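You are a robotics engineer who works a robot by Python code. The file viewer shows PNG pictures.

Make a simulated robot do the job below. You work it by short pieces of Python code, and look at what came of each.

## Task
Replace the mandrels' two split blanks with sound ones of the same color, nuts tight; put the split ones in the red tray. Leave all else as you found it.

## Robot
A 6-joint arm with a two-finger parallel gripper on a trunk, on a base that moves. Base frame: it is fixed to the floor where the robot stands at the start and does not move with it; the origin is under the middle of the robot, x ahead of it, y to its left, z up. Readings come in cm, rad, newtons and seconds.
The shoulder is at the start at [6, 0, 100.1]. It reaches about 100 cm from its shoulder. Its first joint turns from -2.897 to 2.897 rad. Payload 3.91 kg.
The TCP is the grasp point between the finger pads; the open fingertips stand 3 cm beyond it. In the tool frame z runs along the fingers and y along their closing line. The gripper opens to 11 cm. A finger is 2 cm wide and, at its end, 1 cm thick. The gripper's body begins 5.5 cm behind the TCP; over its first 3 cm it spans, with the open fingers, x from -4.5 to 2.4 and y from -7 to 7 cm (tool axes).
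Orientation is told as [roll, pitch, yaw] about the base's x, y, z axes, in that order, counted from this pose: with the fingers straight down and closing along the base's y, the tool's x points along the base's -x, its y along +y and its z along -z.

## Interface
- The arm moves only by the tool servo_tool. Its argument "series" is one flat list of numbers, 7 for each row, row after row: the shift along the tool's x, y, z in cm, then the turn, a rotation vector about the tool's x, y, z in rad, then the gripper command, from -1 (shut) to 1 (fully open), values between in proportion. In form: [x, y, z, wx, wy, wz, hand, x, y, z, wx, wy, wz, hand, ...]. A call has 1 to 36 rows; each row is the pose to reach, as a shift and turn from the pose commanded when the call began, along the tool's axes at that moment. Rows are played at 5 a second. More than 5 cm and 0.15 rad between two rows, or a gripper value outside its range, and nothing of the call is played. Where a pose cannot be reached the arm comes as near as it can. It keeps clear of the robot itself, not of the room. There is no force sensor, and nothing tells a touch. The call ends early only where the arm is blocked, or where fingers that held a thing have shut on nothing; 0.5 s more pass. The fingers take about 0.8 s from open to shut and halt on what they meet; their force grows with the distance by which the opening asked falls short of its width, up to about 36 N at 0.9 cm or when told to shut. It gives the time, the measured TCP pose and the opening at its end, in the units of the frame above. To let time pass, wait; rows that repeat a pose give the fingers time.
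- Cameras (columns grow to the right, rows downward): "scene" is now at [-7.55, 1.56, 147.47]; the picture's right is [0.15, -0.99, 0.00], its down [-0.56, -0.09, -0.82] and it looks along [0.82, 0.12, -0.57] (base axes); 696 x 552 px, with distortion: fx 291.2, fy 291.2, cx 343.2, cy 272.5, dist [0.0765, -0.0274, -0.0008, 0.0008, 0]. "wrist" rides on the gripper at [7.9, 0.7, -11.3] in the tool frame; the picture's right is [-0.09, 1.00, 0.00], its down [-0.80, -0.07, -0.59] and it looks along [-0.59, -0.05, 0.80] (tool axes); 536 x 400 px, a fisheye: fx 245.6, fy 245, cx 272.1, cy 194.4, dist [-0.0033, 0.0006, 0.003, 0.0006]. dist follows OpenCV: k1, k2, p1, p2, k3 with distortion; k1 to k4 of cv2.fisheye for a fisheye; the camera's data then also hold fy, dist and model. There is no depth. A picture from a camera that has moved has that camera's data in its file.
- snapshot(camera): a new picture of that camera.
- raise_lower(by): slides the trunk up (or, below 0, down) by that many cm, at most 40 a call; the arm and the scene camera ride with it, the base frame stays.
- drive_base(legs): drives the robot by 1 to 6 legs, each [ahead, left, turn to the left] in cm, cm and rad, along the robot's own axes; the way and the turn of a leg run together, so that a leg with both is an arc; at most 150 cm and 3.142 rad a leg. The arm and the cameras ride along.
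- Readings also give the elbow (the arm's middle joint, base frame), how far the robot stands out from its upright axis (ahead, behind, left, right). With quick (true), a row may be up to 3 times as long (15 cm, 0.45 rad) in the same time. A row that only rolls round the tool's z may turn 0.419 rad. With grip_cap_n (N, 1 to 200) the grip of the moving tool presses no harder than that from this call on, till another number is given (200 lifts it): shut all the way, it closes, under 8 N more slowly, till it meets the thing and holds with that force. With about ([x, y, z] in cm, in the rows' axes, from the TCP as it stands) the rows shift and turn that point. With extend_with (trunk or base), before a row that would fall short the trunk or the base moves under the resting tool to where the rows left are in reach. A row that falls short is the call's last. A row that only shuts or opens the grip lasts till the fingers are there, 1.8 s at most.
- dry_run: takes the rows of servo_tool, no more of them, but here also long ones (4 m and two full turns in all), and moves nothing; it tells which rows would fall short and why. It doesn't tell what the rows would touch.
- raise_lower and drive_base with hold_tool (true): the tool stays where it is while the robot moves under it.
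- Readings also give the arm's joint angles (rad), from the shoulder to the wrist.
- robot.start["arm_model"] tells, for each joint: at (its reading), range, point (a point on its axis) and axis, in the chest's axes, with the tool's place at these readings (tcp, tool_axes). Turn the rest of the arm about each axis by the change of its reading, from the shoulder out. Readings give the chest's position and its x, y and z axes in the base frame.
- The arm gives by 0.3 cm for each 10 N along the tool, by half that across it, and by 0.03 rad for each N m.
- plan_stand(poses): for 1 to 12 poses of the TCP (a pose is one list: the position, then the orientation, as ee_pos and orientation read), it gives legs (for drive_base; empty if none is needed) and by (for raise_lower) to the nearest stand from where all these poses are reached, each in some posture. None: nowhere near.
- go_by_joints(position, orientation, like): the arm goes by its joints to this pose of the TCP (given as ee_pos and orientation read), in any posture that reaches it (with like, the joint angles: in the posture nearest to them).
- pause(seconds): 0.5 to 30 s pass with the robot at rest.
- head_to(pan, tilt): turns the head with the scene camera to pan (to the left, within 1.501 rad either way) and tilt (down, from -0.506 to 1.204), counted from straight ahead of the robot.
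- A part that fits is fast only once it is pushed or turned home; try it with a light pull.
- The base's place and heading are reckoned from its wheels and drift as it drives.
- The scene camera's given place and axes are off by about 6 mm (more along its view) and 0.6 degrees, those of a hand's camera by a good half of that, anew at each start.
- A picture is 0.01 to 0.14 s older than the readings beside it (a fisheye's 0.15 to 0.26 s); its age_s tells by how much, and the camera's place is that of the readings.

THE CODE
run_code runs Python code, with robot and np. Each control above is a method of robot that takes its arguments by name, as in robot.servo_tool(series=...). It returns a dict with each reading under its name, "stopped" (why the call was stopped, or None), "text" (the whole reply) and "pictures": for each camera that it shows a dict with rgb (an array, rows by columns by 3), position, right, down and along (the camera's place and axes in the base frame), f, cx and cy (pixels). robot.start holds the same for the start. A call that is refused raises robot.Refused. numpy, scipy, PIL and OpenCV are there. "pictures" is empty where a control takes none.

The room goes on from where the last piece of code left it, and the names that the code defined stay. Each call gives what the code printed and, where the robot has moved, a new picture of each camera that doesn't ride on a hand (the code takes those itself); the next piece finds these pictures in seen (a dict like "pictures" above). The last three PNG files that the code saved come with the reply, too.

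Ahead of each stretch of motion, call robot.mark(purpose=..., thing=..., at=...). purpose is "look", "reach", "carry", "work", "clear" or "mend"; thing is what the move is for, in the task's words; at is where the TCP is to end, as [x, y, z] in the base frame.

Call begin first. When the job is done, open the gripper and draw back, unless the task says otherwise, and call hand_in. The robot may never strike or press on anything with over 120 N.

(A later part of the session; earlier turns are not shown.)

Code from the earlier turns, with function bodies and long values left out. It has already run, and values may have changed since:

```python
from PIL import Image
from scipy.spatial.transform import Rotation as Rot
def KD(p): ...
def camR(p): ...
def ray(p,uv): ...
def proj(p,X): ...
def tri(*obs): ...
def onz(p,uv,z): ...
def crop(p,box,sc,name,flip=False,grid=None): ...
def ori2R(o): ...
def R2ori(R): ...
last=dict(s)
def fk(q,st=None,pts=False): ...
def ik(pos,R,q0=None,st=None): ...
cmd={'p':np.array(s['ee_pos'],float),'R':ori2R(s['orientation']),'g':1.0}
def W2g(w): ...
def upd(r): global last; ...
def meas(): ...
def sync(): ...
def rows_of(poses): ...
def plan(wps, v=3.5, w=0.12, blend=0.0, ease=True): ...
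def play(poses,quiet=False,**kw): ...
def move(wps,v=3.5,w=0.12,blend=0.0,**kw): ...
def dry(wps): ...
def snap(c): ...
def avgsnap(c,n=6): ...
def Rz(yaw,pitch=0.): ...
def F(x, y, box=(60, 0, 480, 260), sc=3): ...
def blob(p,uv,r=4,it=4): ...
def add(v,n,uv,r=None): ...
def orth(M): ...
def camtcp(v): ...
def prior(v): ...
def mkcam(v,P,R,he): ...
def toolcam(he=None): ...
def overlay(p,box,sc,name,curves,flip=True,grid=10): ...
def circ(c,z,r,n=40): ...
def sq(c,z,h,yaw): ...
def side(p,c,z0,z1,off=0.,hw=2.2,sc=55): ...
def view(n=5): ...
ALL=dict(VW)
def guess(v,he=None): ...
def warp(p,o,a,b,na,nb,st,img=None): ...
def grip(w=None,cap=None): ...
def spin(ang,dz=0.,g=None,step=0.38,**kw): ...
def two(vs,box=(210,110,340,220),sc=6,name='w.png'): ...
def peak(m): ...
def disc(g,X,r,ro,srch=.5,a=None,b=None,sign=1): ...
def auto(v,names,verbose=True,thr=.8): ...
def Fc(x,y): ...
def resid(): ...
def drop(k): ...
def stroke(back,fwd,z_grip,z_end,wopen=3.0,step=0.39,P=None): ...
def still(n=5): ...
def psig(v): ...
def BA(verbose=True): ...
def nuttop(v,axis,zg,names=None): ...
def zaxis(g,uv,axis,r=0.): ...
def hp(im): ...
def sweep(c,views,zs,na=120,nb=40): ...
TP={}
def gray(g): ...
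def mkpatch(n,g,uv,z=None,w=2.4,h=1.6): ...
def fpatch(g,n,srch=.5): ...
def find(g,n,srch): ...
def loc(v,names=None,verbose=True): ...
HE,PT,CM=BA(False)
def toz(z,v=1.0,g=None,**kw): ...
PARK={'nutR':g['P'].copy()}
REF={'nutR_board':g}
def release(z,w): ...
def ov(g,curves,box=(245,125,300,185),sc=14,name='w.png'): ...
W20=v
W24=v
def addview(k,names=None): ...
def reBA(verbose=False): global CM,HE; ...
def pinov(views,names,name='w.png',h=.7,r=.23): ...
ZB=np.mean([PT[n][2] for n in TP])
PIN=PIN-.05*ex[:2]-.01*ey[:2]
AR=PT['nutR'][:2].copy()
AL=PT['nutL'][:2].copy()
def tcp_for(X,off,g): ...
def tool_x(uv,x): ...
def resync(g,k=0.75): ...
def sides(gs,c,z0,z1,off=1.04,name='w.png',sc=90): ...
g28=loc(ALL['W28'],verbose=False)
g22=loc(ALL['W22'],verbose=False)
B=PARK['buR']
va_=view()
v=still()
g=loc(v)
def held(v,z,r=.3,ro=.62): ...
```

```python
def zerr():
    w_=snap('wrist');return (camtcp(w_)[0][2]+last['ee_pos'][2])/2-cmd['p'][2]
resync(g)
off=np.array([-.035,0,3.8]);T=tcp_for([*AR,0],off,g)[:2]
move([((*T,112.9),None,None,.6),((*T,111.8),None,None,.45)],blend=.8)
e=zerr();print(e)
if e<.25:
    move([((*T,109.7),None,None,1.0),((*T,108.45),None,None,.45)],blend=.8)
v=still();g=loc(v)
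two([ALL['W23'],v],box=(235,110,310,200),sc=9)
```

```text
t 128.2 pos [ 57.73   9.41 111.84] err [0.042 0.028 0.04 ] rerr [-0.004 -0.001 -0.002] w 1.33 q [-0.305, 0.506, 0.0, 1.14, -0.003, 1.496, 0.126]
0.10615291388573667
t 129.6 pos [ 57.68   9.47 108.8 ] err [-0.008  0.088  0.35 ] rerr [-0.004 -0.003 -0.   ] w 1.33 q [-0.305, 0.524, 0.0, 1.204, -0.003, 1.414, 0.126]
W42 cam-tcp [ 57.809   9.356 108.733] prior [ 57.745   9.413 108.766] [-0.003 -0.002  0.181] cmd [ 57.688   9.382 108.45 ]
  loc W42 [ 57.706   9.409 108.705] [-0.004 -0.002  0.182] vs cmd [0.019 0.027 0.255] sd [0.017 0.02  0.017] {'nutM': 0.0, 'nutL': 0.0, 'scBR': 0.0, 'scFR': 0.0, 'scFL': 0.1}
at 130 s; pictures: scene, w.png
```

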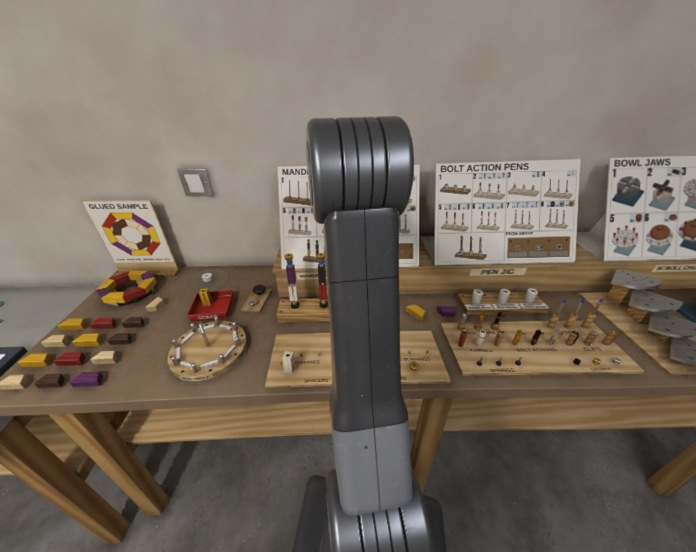

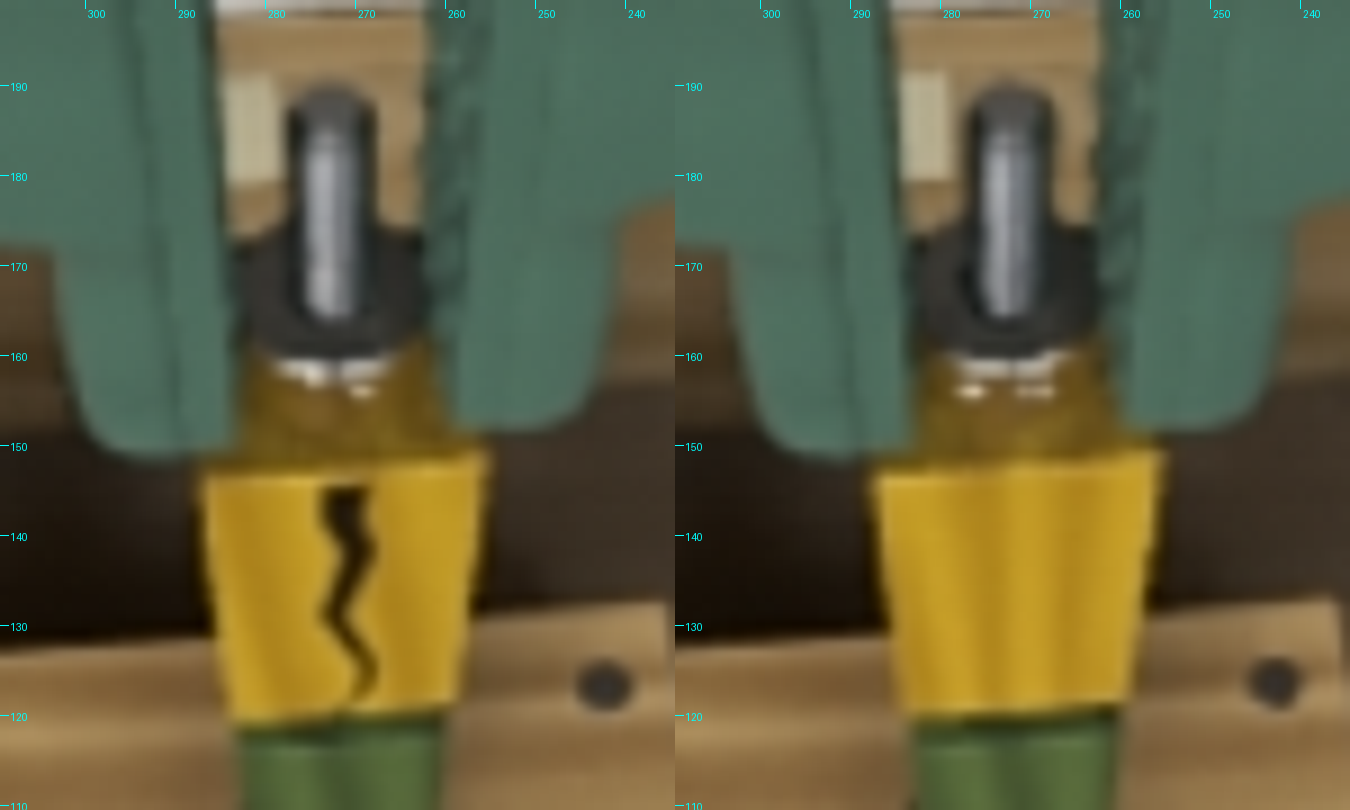

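```python
robot.mark(purpose='clear',thing='end bushing of the right mandrel',at=list(g['P']))
release(g['P'][2]-.03,2.5)
g21=loc(ALL['W21'],verbose=False);B=g21['P'];print(B)
robot.mark(purpose='reach',thing='spacer of the right mandrel',at=[B[0],B[1],92.45])
move([((*cmd['p'][:2],113.8),None,None,2.2),((49,9.6,112.5),None,None),((*B[:2],101),None,W2g(2.8)),((*B[:2],94.2),None,None,2.2)],v=4,blend=1.3)
v=still();g=loc(v)
u,sc=disc(g,np.array([B[0],B[1],ZB+1.15]),.3,.62);X=onz(g,u,ZB+1.15);print('spacer',X,sc)
assert sc>.6 and np.linalg.norm(X[:2]-B[:2])<.3
resync(g)
move([((X[0],X[1],92.45),None,W2g(2.5))],v=1.0)
grip()
va_=view();ga=loc(va_)
robot.mark(purpose='carry',thing='spacer of the right mandrel',at=[*AR,109.6])
move([((*cmd['p'][:2],98),None,None,2.5),((50,9.5,114),None,None),((*AR,114.8),None,None,3),((*AR,113.1),None,None,1.3)],v=4,blend=1.3)
v=still();g=loc(v)
two([W20,va_,v],box=(240,110,305,195),sc=8)
print(held(W20,2.05),held(va_,2.05),held(v,2.05))
```

```text
t 131.0 pos [ 57.69   9.41 108.86] err [0.002 0.028 0.185] rerr [-0.004 -0.001 -0.   ] w 2.53 q [-0.305, 0.524, 0.0, 1.199, -0.003, 1.419, 0.126]
[35.645  9.941 92.346]
t 134.3 pos [35.48  9.96 94.41] err [-0.165  0.019  0.21 ] rerr [ 0.004 -0.    -0.003] w 2.83 q [-0.536, 0.279, 0.0, 2.026, 0.003, 0.833, 0.353]
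W43 cam-tcp [35.637  9.992 94.267] prior [35.569  9.991 94.318] [ 0.004 -0.002  0.181] cmd [35.645  9.941 94.2  ]
  loc W43 [35.629 10.024 94.306] [ 0.003 -0.002  0.181] vs cmd [-0.015  0.083  0.106] sd [0.01  0.014 0.014] {'whi': 0.1, 'tx0': 0.1, 'tx1': 0.0, 'tx3': 0.0, 'tx4': 0.1, 'tx8': 0.1, 'tx9': 0.0, 'ty0': 0.0, 'ty1': 0.0, 'ty2': 0.1, 'tz0': 0.1, 'tz1': 0.0, 'tz2': 0.0, 'tz3': 0.1}
spacer [35.634  9.984 90.423] 0.9370659
t 136.1 pos [35.38  9.98 92.66] err [-0.254 -0.004  0.21 ] rerr [ 0.004 -0.    -0.003] w 2.52 q [-0.534, 0.321, 0.0, 2.051, 0.003, 0.766, 0.351]
t 137.5 pos [35.43  9.95 92.63] err [-0.204 -0.034  0.18 ] rerr [ 0.002  0.001 -0.001] w 1.5 q [-0.534, 0.323, 0.0, 2.049, 0.003, 0.768, 0.351]
W44 cam-tcp [35.66   9.844 92.504] prior [35.545  9.897 92.567] [0.002 0.    0.182] cmd [35.634  9.984 92.45 ]
  loc W44 [35.608  9.969 92.537] [ 0.002 -0.001  0.18 ] vs cmd [-0.026 -0.015  0.087] sd [0.01  0.014 0.013] {'whi': 0.0, 'tx0': 0.0, 'tx1': 0.1, 'tx3': 0.0, 'tx4': 0.0, 'tx9': 0.0, 'ty0': 0.0, 'ty1': 0.0, 'ty2': 0.1, 'tz0': 0.0, 'tz1': 0.0, 'tz2': 0.0, 'tz3': 0.0}
t 141.0 pos [ 57.55   9.46 113.2 ] err [-0.179  0.081  0.1  ] rerr [ 0.002  0.001 -0.001] w 1.5 q [-0.304, 0.497, 0.0, 1.114, 0.002, 1.529, 0.124]
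W45 cam-tcp [ 57.69    9.382 113.119] prior [ 57.62    9.426 113.159] [0.002 0.001 0.181] cmd [ 57.729   9.379 113.1  ]
  loc W45 [ 57.673   9.445 113.131] [ 0.002 -0.     0.181] vs cmd [-0.056  0.065  0.031] sd [0.021 0.023 0.024] {'nutM': 0.0, 'nutL': 0.0, 'scBR': 0.0, 'scFR': 0.2, 'scFL': 0.0}
(array([-0.051,  0.005,  2.05 ]), np.float32(0.7180008)) (array([-0.058,  0.019,  2.05 ]), np.float32(0.7573472)) (array([-0.04 ,  0.016,  2.05 ]), np.float32(0.686938))
at 142 s; pictures: scene, w.png
```

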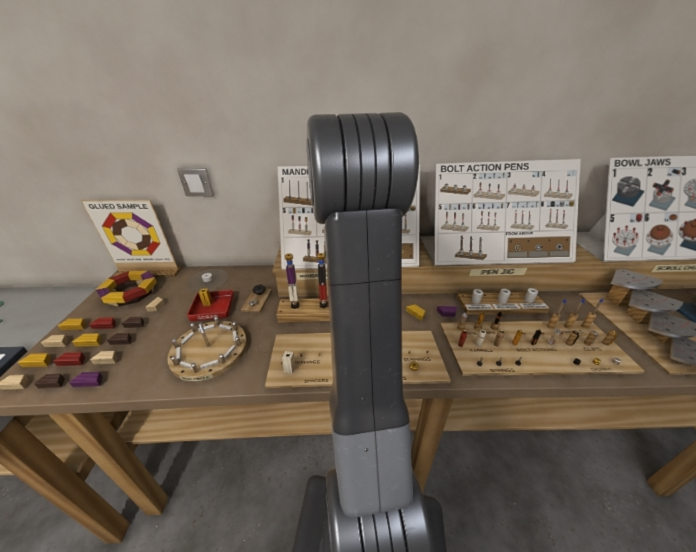

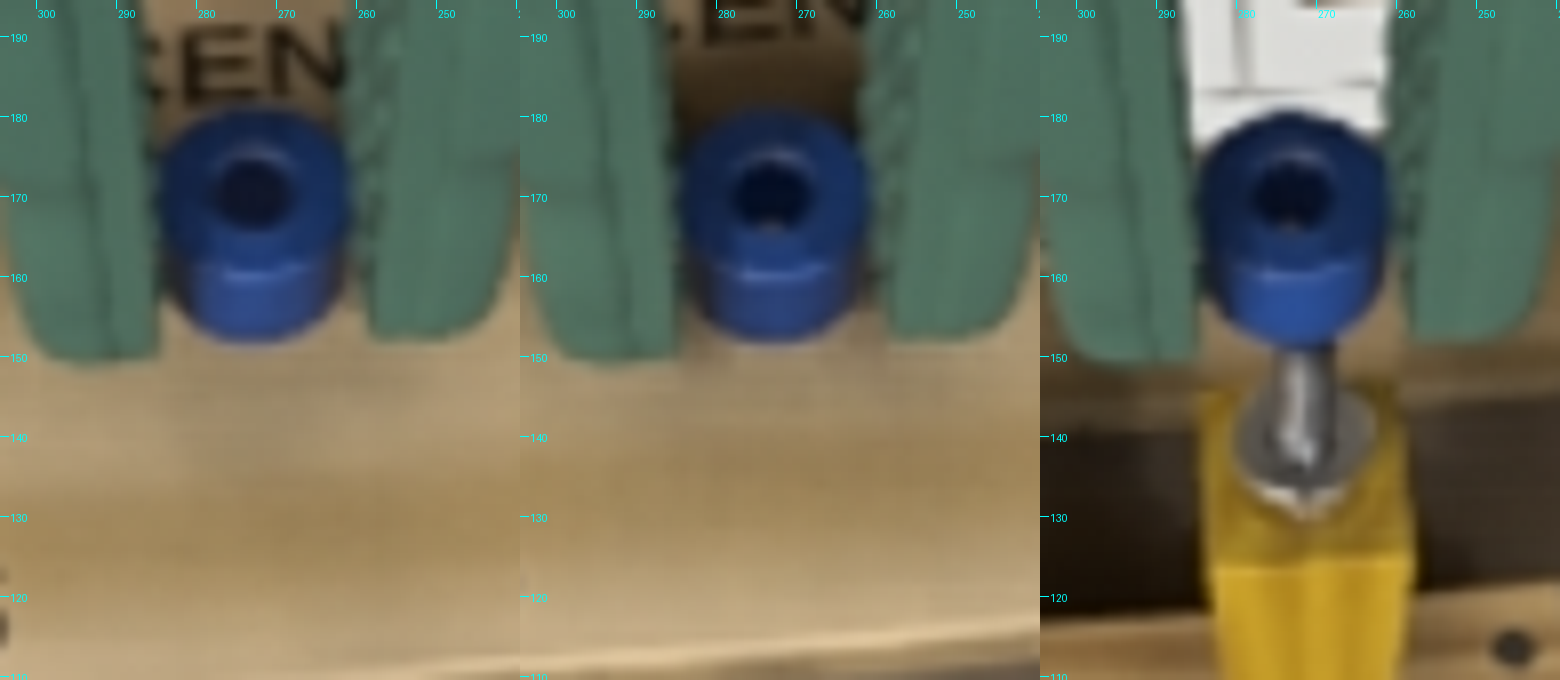

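```python
resync(g)
off=np.array([-.02,0.01,3.25]);T=tcp_for([*AR,0],off,g)[:2]
move([((*T,112.3),None,None,.6),((*T,111.25),None,None,.45)],blend=.8)
e=zerr();print(e)
if e<.27:
    move([((*T,109.5),None,None,.7)],blend=.8)
v=still();g=loc(v)
two([ALL['W19'],v],box=(235,110,310,200),sc=9)
```

```text
t 142.8 pos [ 57.51   9.33 111.31] err [-0.201 -0.03   0.06 ] rerr [0.002 0.002 0.001] w 1.5 q [-0.3, 0.508, 0.0, 1.154, 0.005, 1.482, 0.119]
-0.001353757757215135
t 144.0 pos [ 57.48   9.44 109.81] err [-0.231  0.08   0.31 ] rerr [ 0.004  0.002 -0.001] w 1.5 q [-0.3, 0.517, 0.0, 1.183, 0.003, 1.442, 0.119]
W46 cam-tcp [ 57.722   9.186 109.73 ] prior [ 57.601   9.313 109.77 ] [0.005 0.    0.182] cmd [ 57.711   9.36  109.5  ]
  loc W46 [ 57.626   9.319 109.757] [ 0.003 -0.     0.182] vs cmd [-0.085 -0.041  0.257] sd [0.017 0.021 0.019] {'nutM': 0.1, 'nutL': 0.1, 'scBR': 0.1, 'scFR': 0.0, 'scFL': 0.1}
at 145 s; pictures: scene, w.png
```

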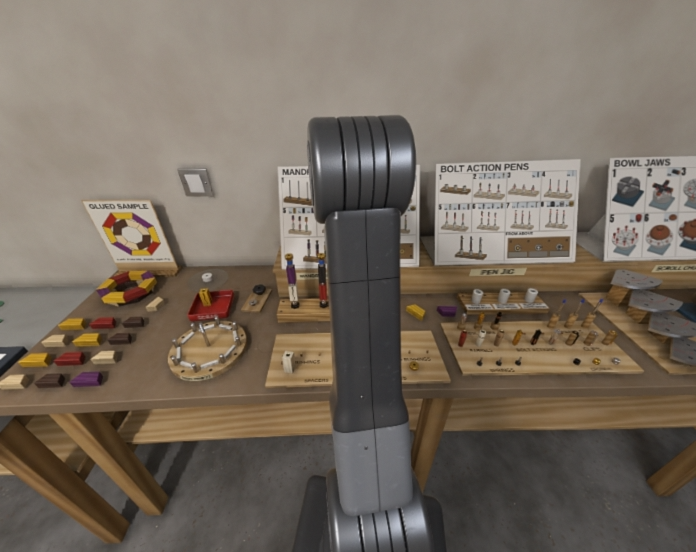

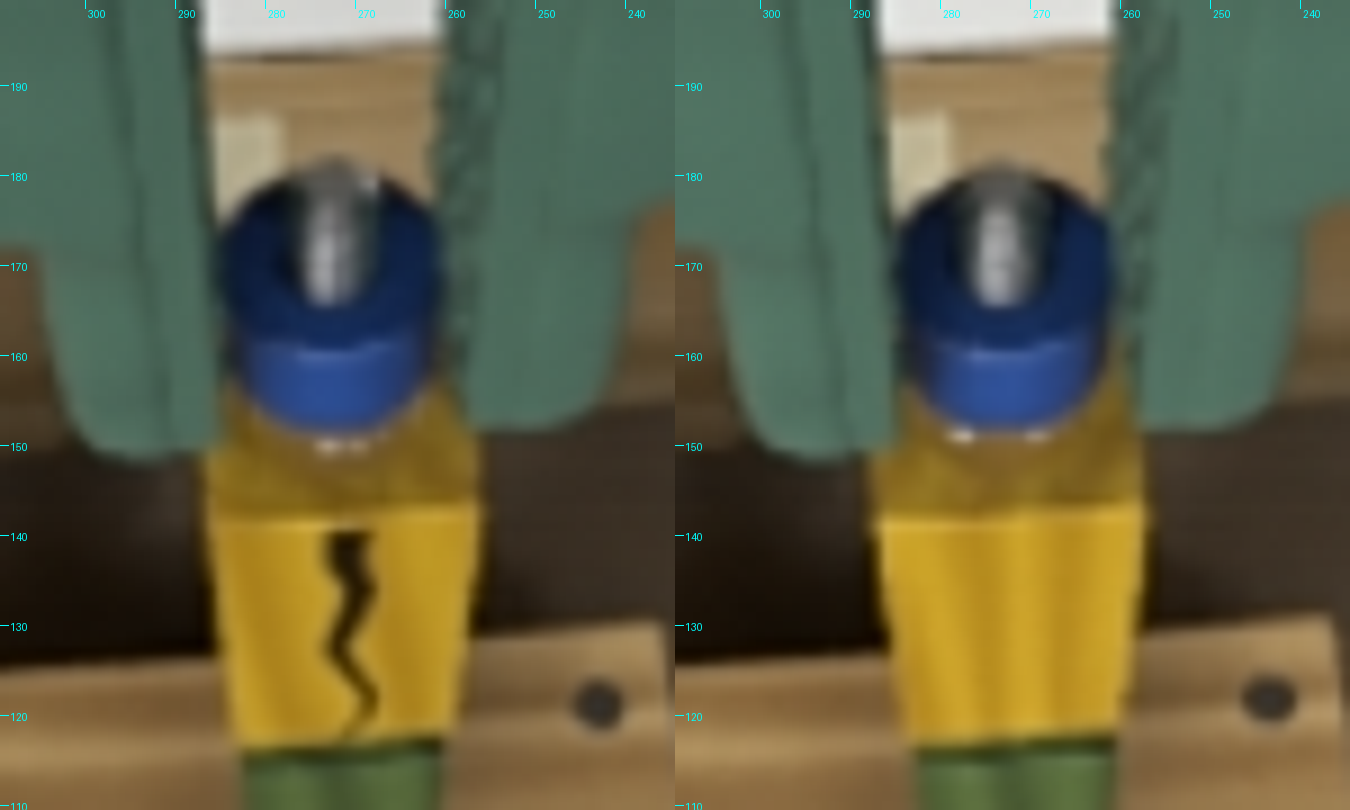

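```python
robot.mark(purpose='clear',thing='spacer of the right mandrel',at=list(g['P']))
release(g['P'][2]-.08,2.8)
g16=loc(ALL['W16'],verbose=False);B=g16['P'];print(B,held(ALL['W16'],1.98,.29,.7))
robot.mark(purpose='reach',thing='nut of the right mandrel',at=list(B))
move([((*cmd['p'][:2],113.8),None,None,2.2),((50,2,112.5),Rz(.65),None),((*B[:2],101),Rz(1.45),W2g(3.4)),((*B[:2],94.6),Rz(1.75),None,2.2)],v=4,w=.14,blend=1.3)
v=still();g=loc(v)
zn=B[2]-1.98
u,sc=disc(g,np.array([B[0],B[1],zn]),.29,.7);X=onz(g,u,zn);print('nut',X,sc)
assert sc>.7 and np.linalg.norm(X[:2]-B[:2])<.35
resync(g)
move([((X[0],X[1],B[2]),None,W2g(3.1))],v=1.0)
grip(cap=200)
va_=view();ga=loc(va_)
robot.mark(purpose='carry',thing='nut of the right mandrel',at=[*AR,111.7])
move([((*cmd['p'][:2],94),None,None,1.5),((*cmd['p'][:2],104),Rz(2.1),None),((49,1,114.5),Rz(2.7),None),((*AR,115.2),Rz(3.12),None,3),((*AR,113.3),None,None,1.3)],v=4,w=.14,blend=1.3)
v=still();g=loc(v)
two([ALL['W14'],va_,v],box=(240,110,305,195),sc=8)
print(held(ALL['W14'],1.98,.29,.7),held(va_,1.98,.29,.7),held(v,1.98,.29,.7))
```

```text
t 145.4 pos [ 57.73   9.25 109.77] err [ 0.019 -0.11   0.093] rerr [ 0.004  0.003 -0.001] w 2.8 q [-0.3, 0.518, 0.0, 1.182, 0.003, 1.442, 0.119]
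[39.021 -8.134 92.679] (array([-0.095,  0.005,  1.98 ]), np.float32(0.9667813))
t 149.8 pos [39.08 -8.11 94.4 ] err [ 0.059  0.024 -0.2  ] rerr [ 0.001 -0.002 -0.001] w 3.17 q [0.051, 0.333, 0.0, 1.948, 0.002, 0.859, -1.799]
W47 cam-tcp [39.028 -8.028 94.476] prior [39.064 -8.084 94.438] [-0.002 -0.001  1.748] cmd [39.021 -8.134 94.6  ]
  loc W47 [39.142 -8.159 94.429] [-0.002 -0.001  1.748] vs cmd [ 0.121 -0.024 -0.171] sd [0.025 0.03  0.059] {'ty2': 0.2}
nut [39.199 -8.09  90.699] 0.98754054
t 151.4 pos [39.18 -8.21 92.72] err [-0.019 -0.12   0.041] rerr [ 0.001  0.    -0.003] w 3.17 q [0.049, 0.374, 0.0, 1.965, 0.003, 0.801, -1.799]
t 152.2 pos [39.21 -8.21 92.78] err [ 0.011 -0.12   0.101] rerr [ 0.001  0.    -0.003] w 2.04 q [0.051, 0.374, 0.0, 1.963, 0.003, 0.805, -1.799]
W48 cam-tcp [39.214 -8.076 92.767] prior [39.212 -8.143 92.773] [ 0.    -0.002  1.748] cmd [39.199 -8.09  92.679]
  loc W48 [39.265 -8.153 92.779] [-0.    -0.002  1.75 ] vs cmd [ 0.066 -0.064  0.1  ] sd [0.074 0.099 0.19 ] {'ty2': 0.0}
t 156.2 pos [ 57.46   9.18 113.44] err [-0.269 -0.199  0.14 ] rerr [ 0.     0.    -0.005] w 2.04 q [-0.302, 0.496, 0.0, 1.11, 0.0, 1.538, -2.813]
W49 cam-tcp [ 57.574   9.268 113.454] prior [ 57.522   9.229 113.442] [ 0.001 -0.001  3.116] cmd [ 57.729   9.379 113.3  ]
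  loc W49 [ 57.576   9.238 113.489] [ 0.001 -0.001  3.118] vs cmd [-0.153 -0.141  0.189] sd [0.021 0.024 0.022] {'nutM': 0.0, 'nutL': 0.0, 'scBR': 0.1, 'scFR': 0.1, 'scBL': 0.0, 'tx0': 0.2, 'tx7': 0.2, 'ty0': 0.2, 'ty2': 0.2, 'tz3': 0.4}
(array([-0.076,  0.012,  1.98 ]), np.float32(0.9587413)) (array([0.008, 0.017, 1.98 ]), np.float32(0.9017184)) (array([0.007, 0.016, 1.98 ]), np.float32(0.95495415))
at 157 s; pictures: scene, w.png
```

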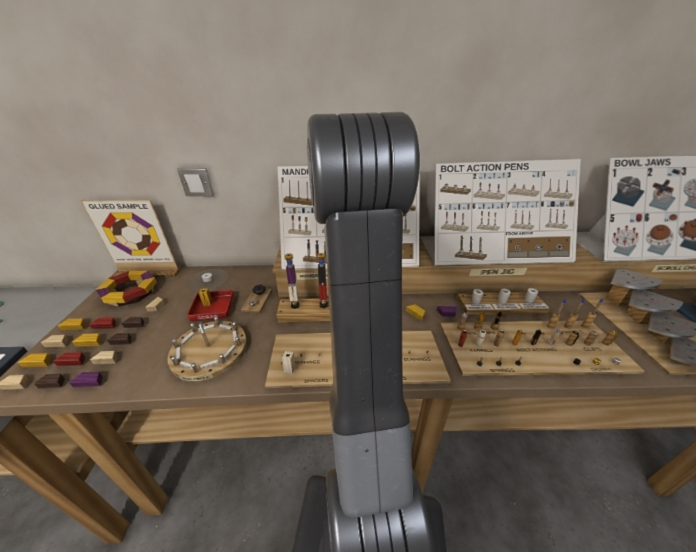

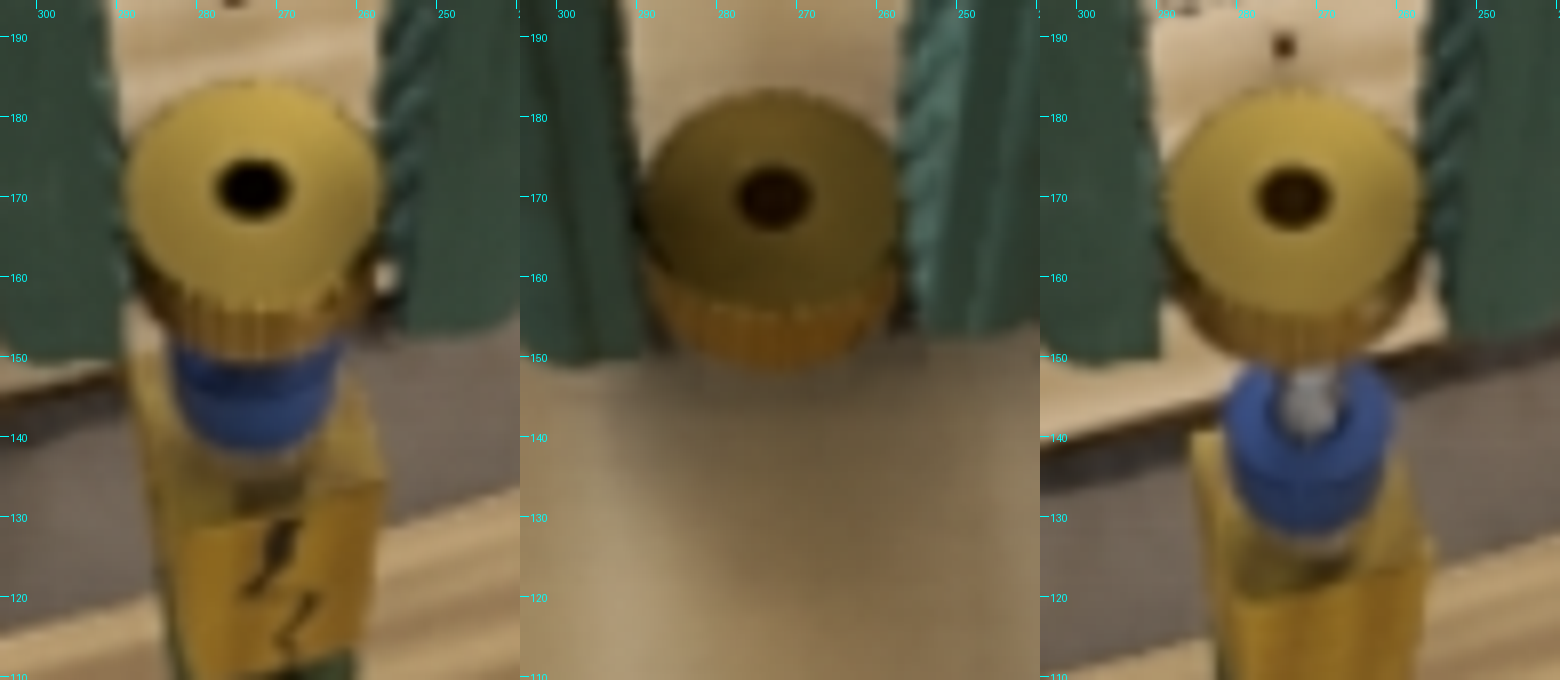

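```python
resync(g,.9)
off=np.array([-.05,0.015,3.53]);T=tcp_for([*AR,0],off,g)[:2];print(T)
move([((*T,112.6),None,None,.6),((*T,111.6),None,None,.4)],blend=.8)
v=still();g=loc(v);print(g['P']+g['R']@off,AR)
nuttop(v,AR,109.8)
two([ALL['W13'],ALL['W14'],v],box=(240,110,305,195),sc=8)
```

```text
[57.785  9.398]
t 157.9 pos [ 57.74   9.38 111.81] err [-0.045 -0.018  0.21 ] rerr [-0.002  0.    -0.005] w 2.04 q [-0.304, 0.51, 0.0, 1.138, -0.002, 1.494, -2.812]
W50 cam-tcp [ 57.834   9.444 111.779] prior [ 57.787   9.412 111.795] [0.001 0.001 3.116] cmd [ 57.785   9.398 111.6  ]
  loc W50 [ 57.79    9.354 111.806] [0.002 0.    3.118] vs cmd [ 0.005 -0.044  0.206] sd [0.02  0.023 0.02 ] {'nutM': 0.1, 'nutL': 0.0, 'scBR': 0.2, 'scFR': 0.1, 'scBL': 0.2, 'tx0': 0.2, 'tx1': 0.2, 'ty0': 0.2, 'ty2': 0.2}
[ 57.741   9.333 108.276] [57.729  9.379]
  nut top [ 57.725   9.341 109.685] tcp [ 57.79    9.354 111.806] pull -0.206 uv [272.853 169.486]
at 158 s; pictures: scene, w.png
```

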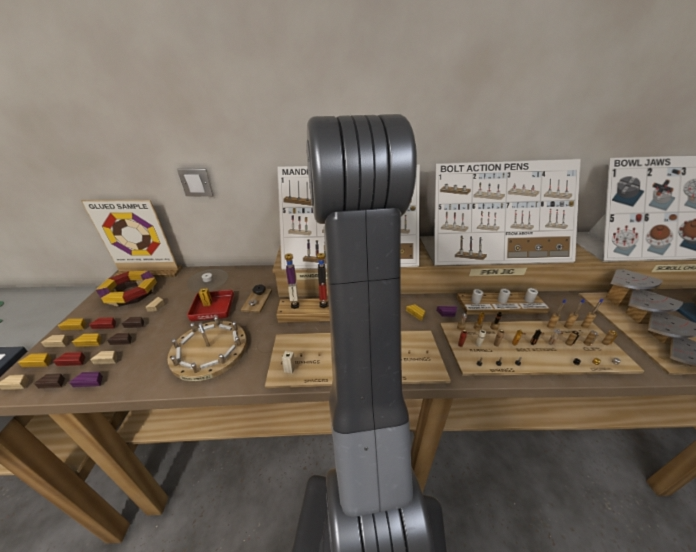

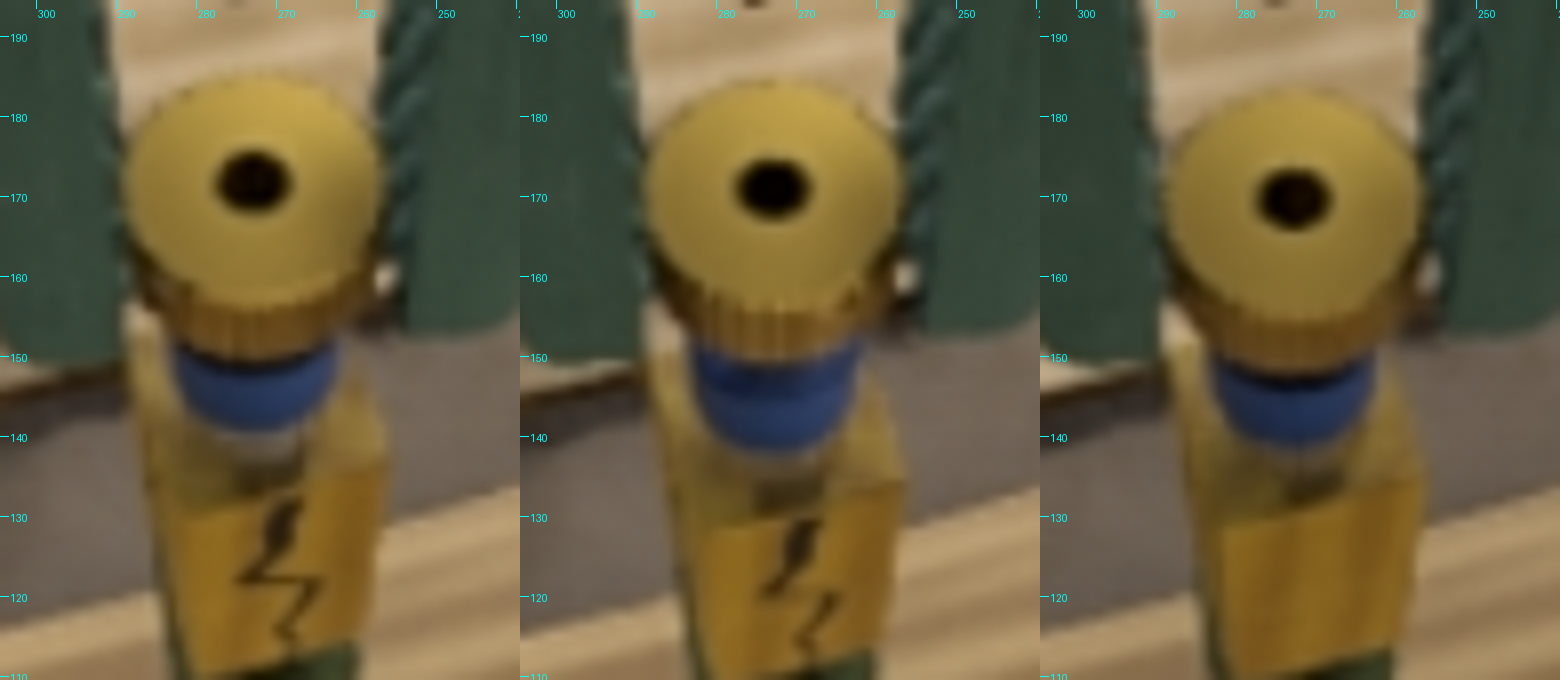

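```python
robot.mark(purpose='work',thing='nut of the right mandrel',at=[*AR,111.15])
def spin2(ang,Pend,step=.39):
    n=int(np.ceil(abs(ang)/step));P,R=cmd['p'].copy(),cmd['R'].copy()
    return play([(P+(np.array(Pend)-P)*np.array([min(1,3*k/n),min(1,3*k/n),k/n]),R@Rot.from_rotvec([0,0,-ang*k/n]).as_matrix(),cmd['g']) for k in range(1,n+1)])
NF=['nutM','nutL','scBR','scFR','scBL','scFL']+list(TP)
print('orig');nuttop(ALL['W6'],AR,109.2,NF)
spin2(-5.62,[AR[0],AR[1]+.02,111.52])
v=view(3);zt,pull,g=nuttop(v,AR,109.6,NF)
if zt<109.65:
    stroke(5.62,-5.62,zt+1.98,zt+1.98-.18)
    v=view(3);zt,pull,g=nuttop(v,AR,109.5,NF)
two([ALL['W6'],v],box=(235,110,310,200),sc=9)
```

```text
orig
  nut top [ 57.735   9.371 109.166] tcp [ 57.741   9.37  111.064] pull -0.014 uv [272.595 170.567]
t 161.9 pos [ 57.75   9.54 111.63] err [0.021 0.141 0.11 ] rerr [-0.001  0.     0.005] w 2.04 q [-0.304, 0.508, 0.0, 1.141, 0.0, 1.491, 2.801]
W51 cam-tcp [ 57.755   9.438 111.512] prior [ 57.753   9.489 111.571] [ 0.    -0.001 -2.495] cmd [ 57.729   9.399 111.52 ]
  nut top [ 57.734   9.372 109.569] tcp [ 57.804   9.428 111.711] pull -0.191 uv [272.727 169.572]
t 169.8 pos [ 57.64   9.42 111.46] err [-0.089  0.021  0.091] rerr [-0.003  0.003 -0.006] w 2.09 q [-0.305, 0.51, 0.0, 1.147, -0.003, 1.491, 2.812]
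W52 cam-tcp [ 57.602   9.246 111.41 ] prior [ 57.621   9.333 111.435] [ 0.002 -0.005 -2.506] cmd [ 57.729   9.399 111.369]
  nut top [ 57.729   9.38  109.454] tcp [ 57.635   9.317 111.499] pull -0.129 uv [272.465 167.618]
at 170 s; pictures: scene, w.png
```

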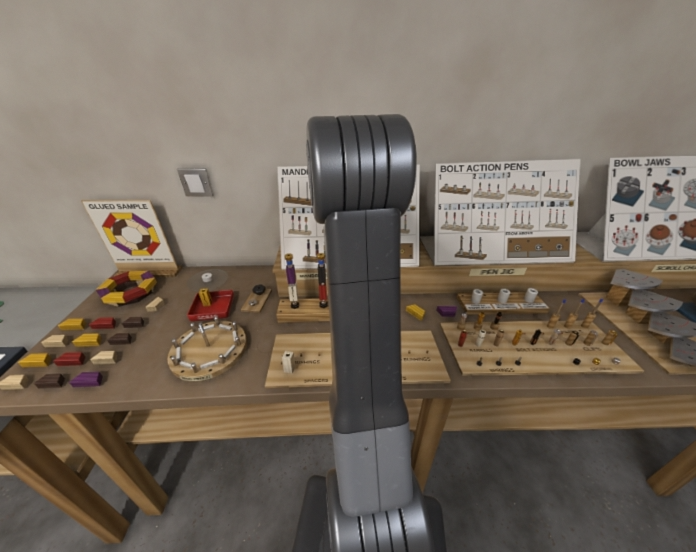

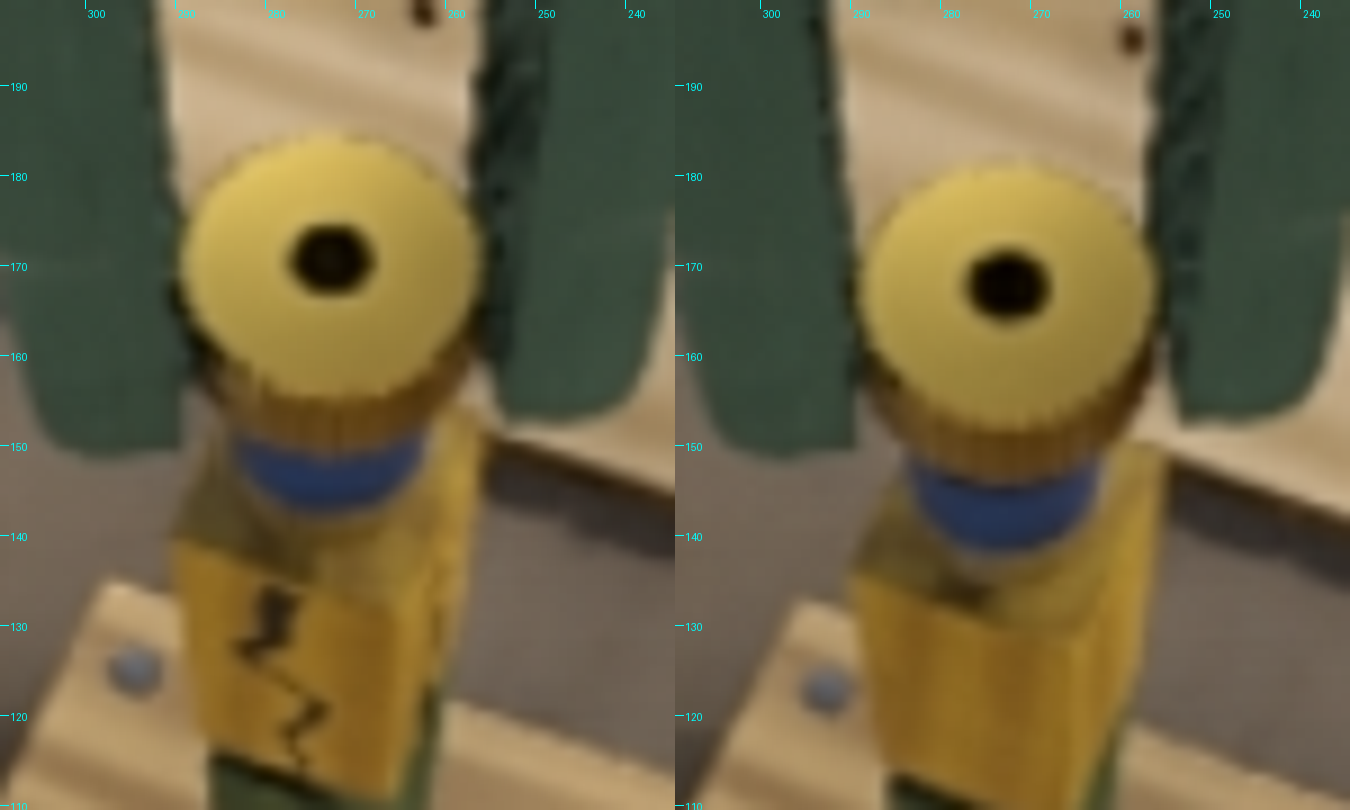

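```python
for i in range(2):
    stroke(5.62,-5.62,zt+1.8,zt+1.8-.14)
    v=view(3);zt,pull,g=nuttop(v,AR,zt-.1,NF)
two([ALL['W6'],v],box=(235,110,310,200),sc=9)
```

```text
t 177.7 pos [ 57.86   9.43 111.31] err [0.131 0.031 0.196] rerr [ 0.001  0.001 -0.005] w 2.09 q [-0.304, 0.511, 0.0, 1.148, 0.002, 1.482, 2.808]
W53 cam-tcp [ 57.732   9.401 111.203] prior [ 57.796   9.416 111.257] [-0.002 -0.    -2.505] cmd [ 57.729   9.399 111.114]
  nut top [ 57.731   9.378 109.354] tcp [ 57.762   9.396 111.275] pull -0.161 uv [272.634 170.667]
t 185.6 pos [ 57.79   9.42 111.04] err [0.061 0.021 0.026] rerr [ 0.     0.    -0.003] w 2.09 q [-0.304, 0.511, 0.0, 1.154, 0.002, 1.475, 2.806]
W54 cam-tcp [ 57.841   9.427 111.023] prior [ 57.815   9.424 111.031] [-0.    -0.    -2.502] cmd [ 57.729   9.399 111.014]
  nut top [ 57.732   9.375 109.216] tcp [ 57.753   9.389 111.077] pull -0.063 uv [272.615 171.046]
at 186 s; pictures: scene, w.png
```

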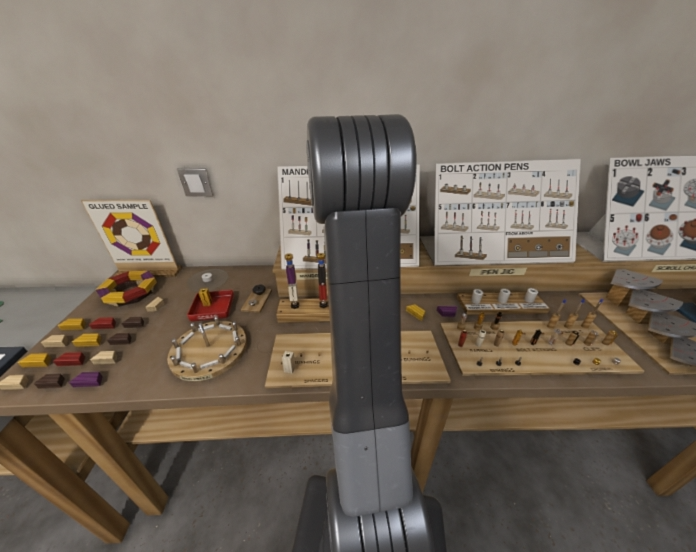

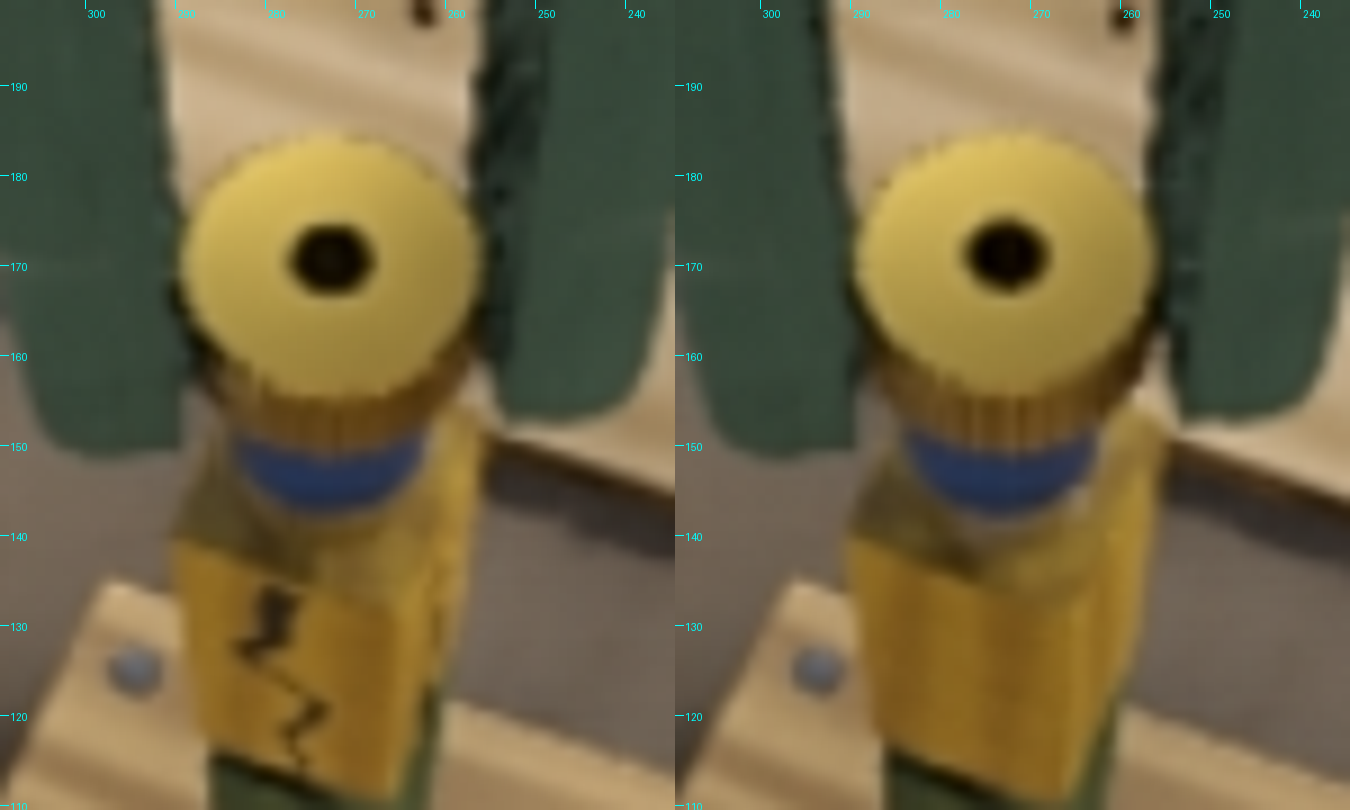

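```python
def yawlag():
    w_=snap('wrist');R=orth(camtcp(w_)[1]+meas()[1]);return Rot.from_matrix(R@cmd['R'].T).as_rotvec()[2]
stroke(3.9,-2.3,zt+1.8,zt+1.8-.06)
print('lag',yawlag());tot=2.3;VS=[view(3)]
for i in range(2):
    r=spin(-.35,step=.18);tot+=.35;l=yawlag();print(tot,'lag',l,last['width']);VS.append(view(3))
    if l>.012 or r['stopped']:break
v=still();zt,pull,g=nuttop(v,AR,109.17,NF);print(yawlag(),R2ori(g['R']),R2ori(cmd['R']))
two(VS[-2:]+[v],box=(240,110,305,195),sc=8)
```

```text
t 190.8 pos [ 57.69   9.2  110.99] err [-0.039 -0.199  0.034] rerr [-0.005 -0.007 -0.006] w 2.06 q [-0.305, 0.508, 0.0, 1.162, -0.005, 1.466, 1.21]
lag -0.005227568898943329
W55 cam-tcp [ 57.785   9.186 110.959] prior [ 57.737   9.193 110.975] [ 0.002 -0.007 -0.905] cmd [ 57.729   9.399 110.956]
t 191.5 pos [ 57.65   9.18 110.99] err [-0.079 -0.219  0.034] rerr [-0.003 -0.002 -0.001] w 2.06 q [-0.304, 0.51, 0.0, 1.161, -0.005, 1.468, 1.557]
2.65 lag -0.0008722660873133601 2.06
W56 cam-tcp [ 57.809   9.278 110.892] prior [ 57.729   9.229 110.941] [ 0.002 -0.005 -1.251] cmd [ 57.729   9.399 110.956]
t 192.3 pos [ 57.75   9.29 110.84] err [ 0.021 -0.109 -0.116] rerr [-0.008  0.     0.003] w 2.1 q [-0.305, 0.511, 0.0, 1.159, -0.007, 1.471, 1.902]
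3.0 lag 0.0034716339608376677 2.1
W57 cam-tcp [ 57.671   9.182 110.93 ] prior [ 57.71    9.236 110.885] [-0.001 -0.007 -1.597] cmd [ 57.729   9.399 110.956]
W58 cam-tcp [ 57.753   9.151 110.953] prior [ 57.751   9.22  110.897] [ 0.002 -0.004 -1.602] cmd [ 57.729   9.399 110.956]
  nut top [ 57.719   9.381 109.168] tcp [ 57.714   9.262 110.971] pull -0.015 uv [272.429 169.482]
-0.001721877044871812 [ 0.    -0.004 -1.598] [ 0.   0.  -1.6]
at 193 s; pictures: scene, w.png
```

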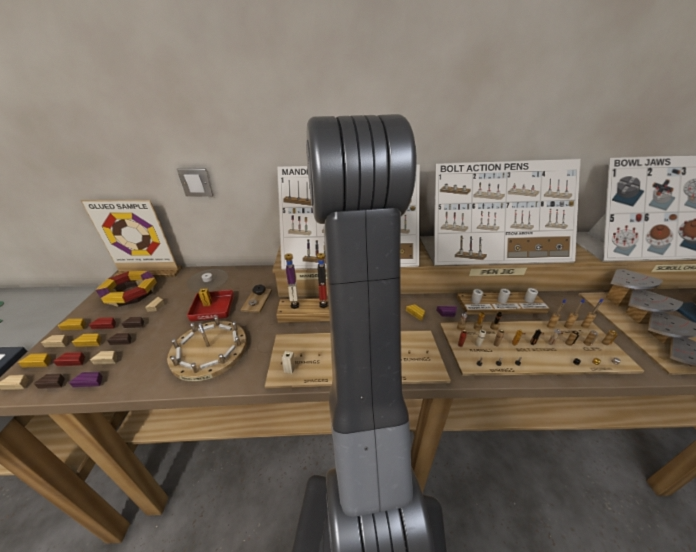

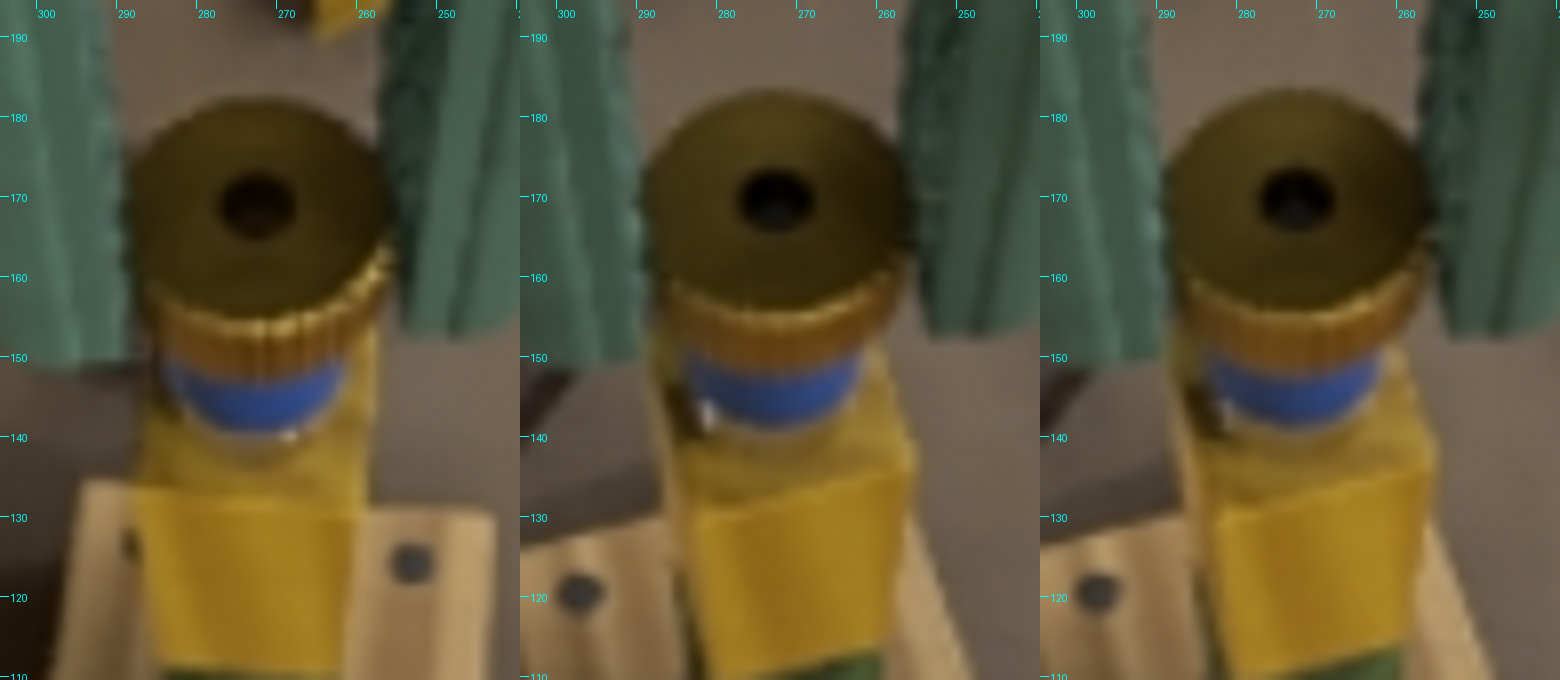

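```python
VS=[v]
for i in range(2):
    r=spin(-.3,step=.15);tot+=.3;l=yawlag();print(tot,'lag',l,last['width']);VS.append(view(3))
zt,pull,g=nuttop(VS[-1],AR,109.17,NF)
two(VS,box=(240,110,305,195),sc=8)
```

```text
t 193.5 pos [ 57.68   9.58 110.99] err [-0.049  0.181  0.034] rerr [-0.001  0.003 -0.002] w 2.05 q [-0.305, 0.513, 0.0, 1.155, 0.0, 1.477, 2.206]
3.3 lag -0.0006423309646537313 2.05
W59 cam-tcp [ 57.816   9.411 110.796] prior [ 57.748   9.495 110.893] [-0.001 -0.002 -1.901] cmd [ 57.729   9.399 110.956]
t 194.2 pos [ 57.72   9.59 110.99] err [-0.009  0.191  0.034] rerr [-0.    -0.002  0.011] w 2.05 q [-0.307, 0.51, 0.0, 1.159, -0.002, 1.47, 2.496]
3.5999999999999996 lag 0.011695719800343823 2.05
W60 cam-tcp [ 57.727   9.469 110.869] prior [ 57.723   9.529 110.93 ] [ 0.003  0.001 -2.188] cmd [ 57.729   9.399 110.956]
  nut top [ 57.684   9.414 109.225] tcp [ 57.694   9.479 110.925] pull 0.032 uv [273.003 172.979]
at 194 s; pictures: scene, w.png
```

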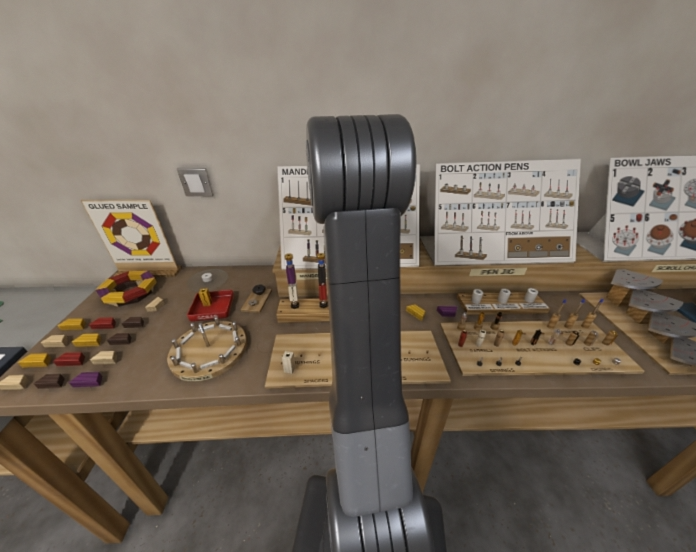

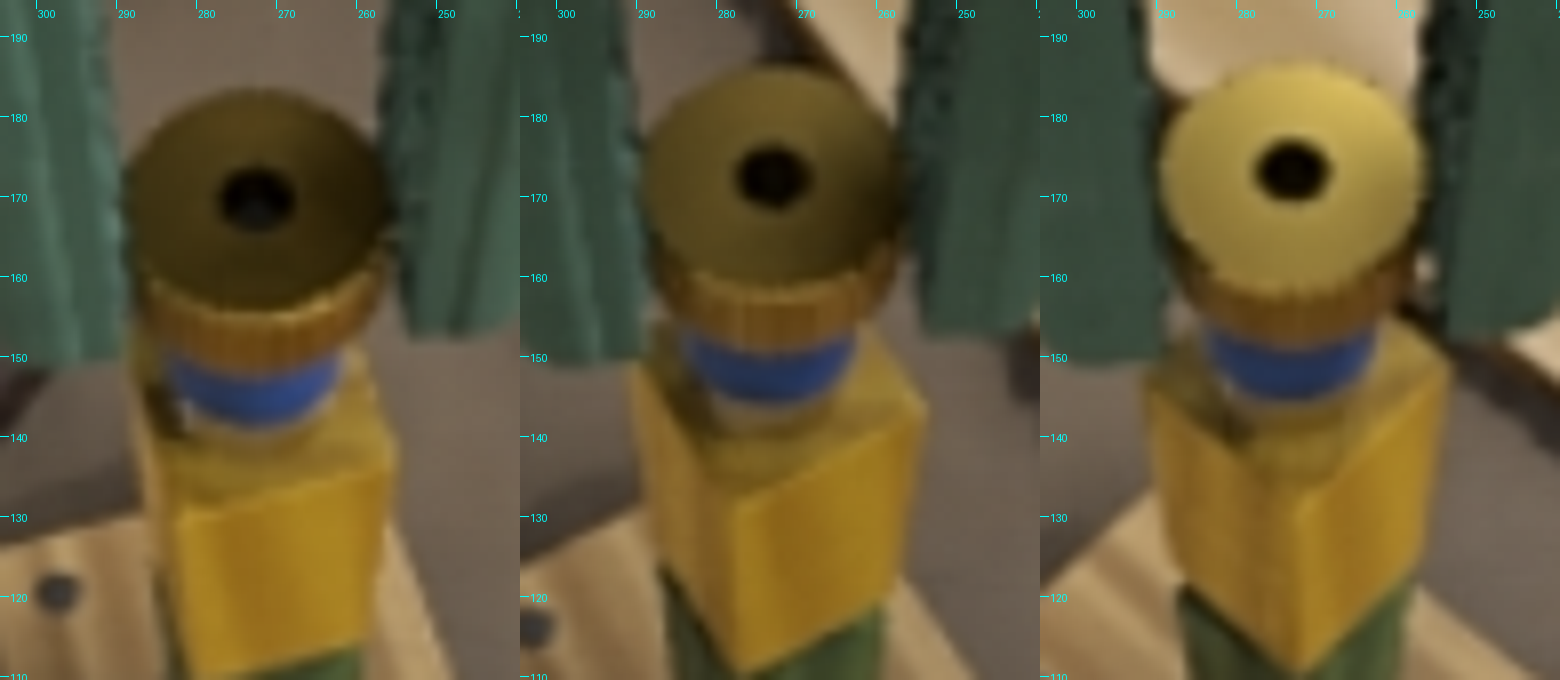

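```python
robot.mark(purpose='clear',thing='nut of the right mandrel',at=list(cmd['p']))
grip(3.4)
robot.mark(purpose='reach',thing='nut of the left mandrel',at=[*AL,111.05])
move([((*AR,114.3),None,None,2),((*AL,114.3),Rz(-2.23),None),((*AL,112.2),None,None,1.3)],v=3.5,blend=1.2)
v=still();g=loc(v,NF+['whi'])
for n,A in(('R',AR),('L',AL)):
    u,sc=disc(g,PT['nut'+n],.29,.7);print(n,u-proj(g,PT['nut'+n]),zaxis(g,u,A),PT['nut'+n])
crop(v,(0,0,536,260),3,'w2.png',flip=True,grid=20)
```

```text
t 195.0 pos [ 57.63   9.63 111.01] err [-0.099  0.231  0.054] rerr [-0.001 -0.002 -0.001] w 3.43 q [-0.307, 0.51, 0.0, 1.159, -0.002, 1.471, 2.506]
t 197.5 pos [ 54.62  26.22 112.1 ] err [ 0.016  0.191 -0.1  ] rerr [-0.004  0.     0.005] w 3.43 q [-0.611, 0.569, 0.0, 1.037, -0.002, 1.536, 2.836]
W61 cam-tcp [ 54.745  26.157 112.117] prior [ 54.678  26.178 112.118] [ 0.002 -0.001 -2.225] cmd [ 54.604  26.029 112.2  ]
  loc W61 [ 54.674  26.096 112.167] [ 0.001 -0.001 -2.222] vs cmd [ 0.07   0.067 -0.033] sd [0.018 0.021 0.031] {'nutM': 0.4, 'nutL': 0.2, 'scBR': 0.2, 'scBL': 0.3, 'scFL': 0.3, 'tx5': 0.2, 'tx6': 0.1, 'tx7': 0.2, 'whi': 0.5}
Traceback (most recent call last):
  File "code62", line 8, in <module>
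    u,sc=disc(g,PT['nut'+n],.29,.7);print(n,u-proj(g,PT['nut'+n]),zaxis(g,u,A),PT['nut'+n])
                                            ~^~~~~~~~~~~~~~~~~~~~
TypeError: unsupported operand type(s) for -: 'NoneType' and 'float'
at 198 s; pictures: scene
```

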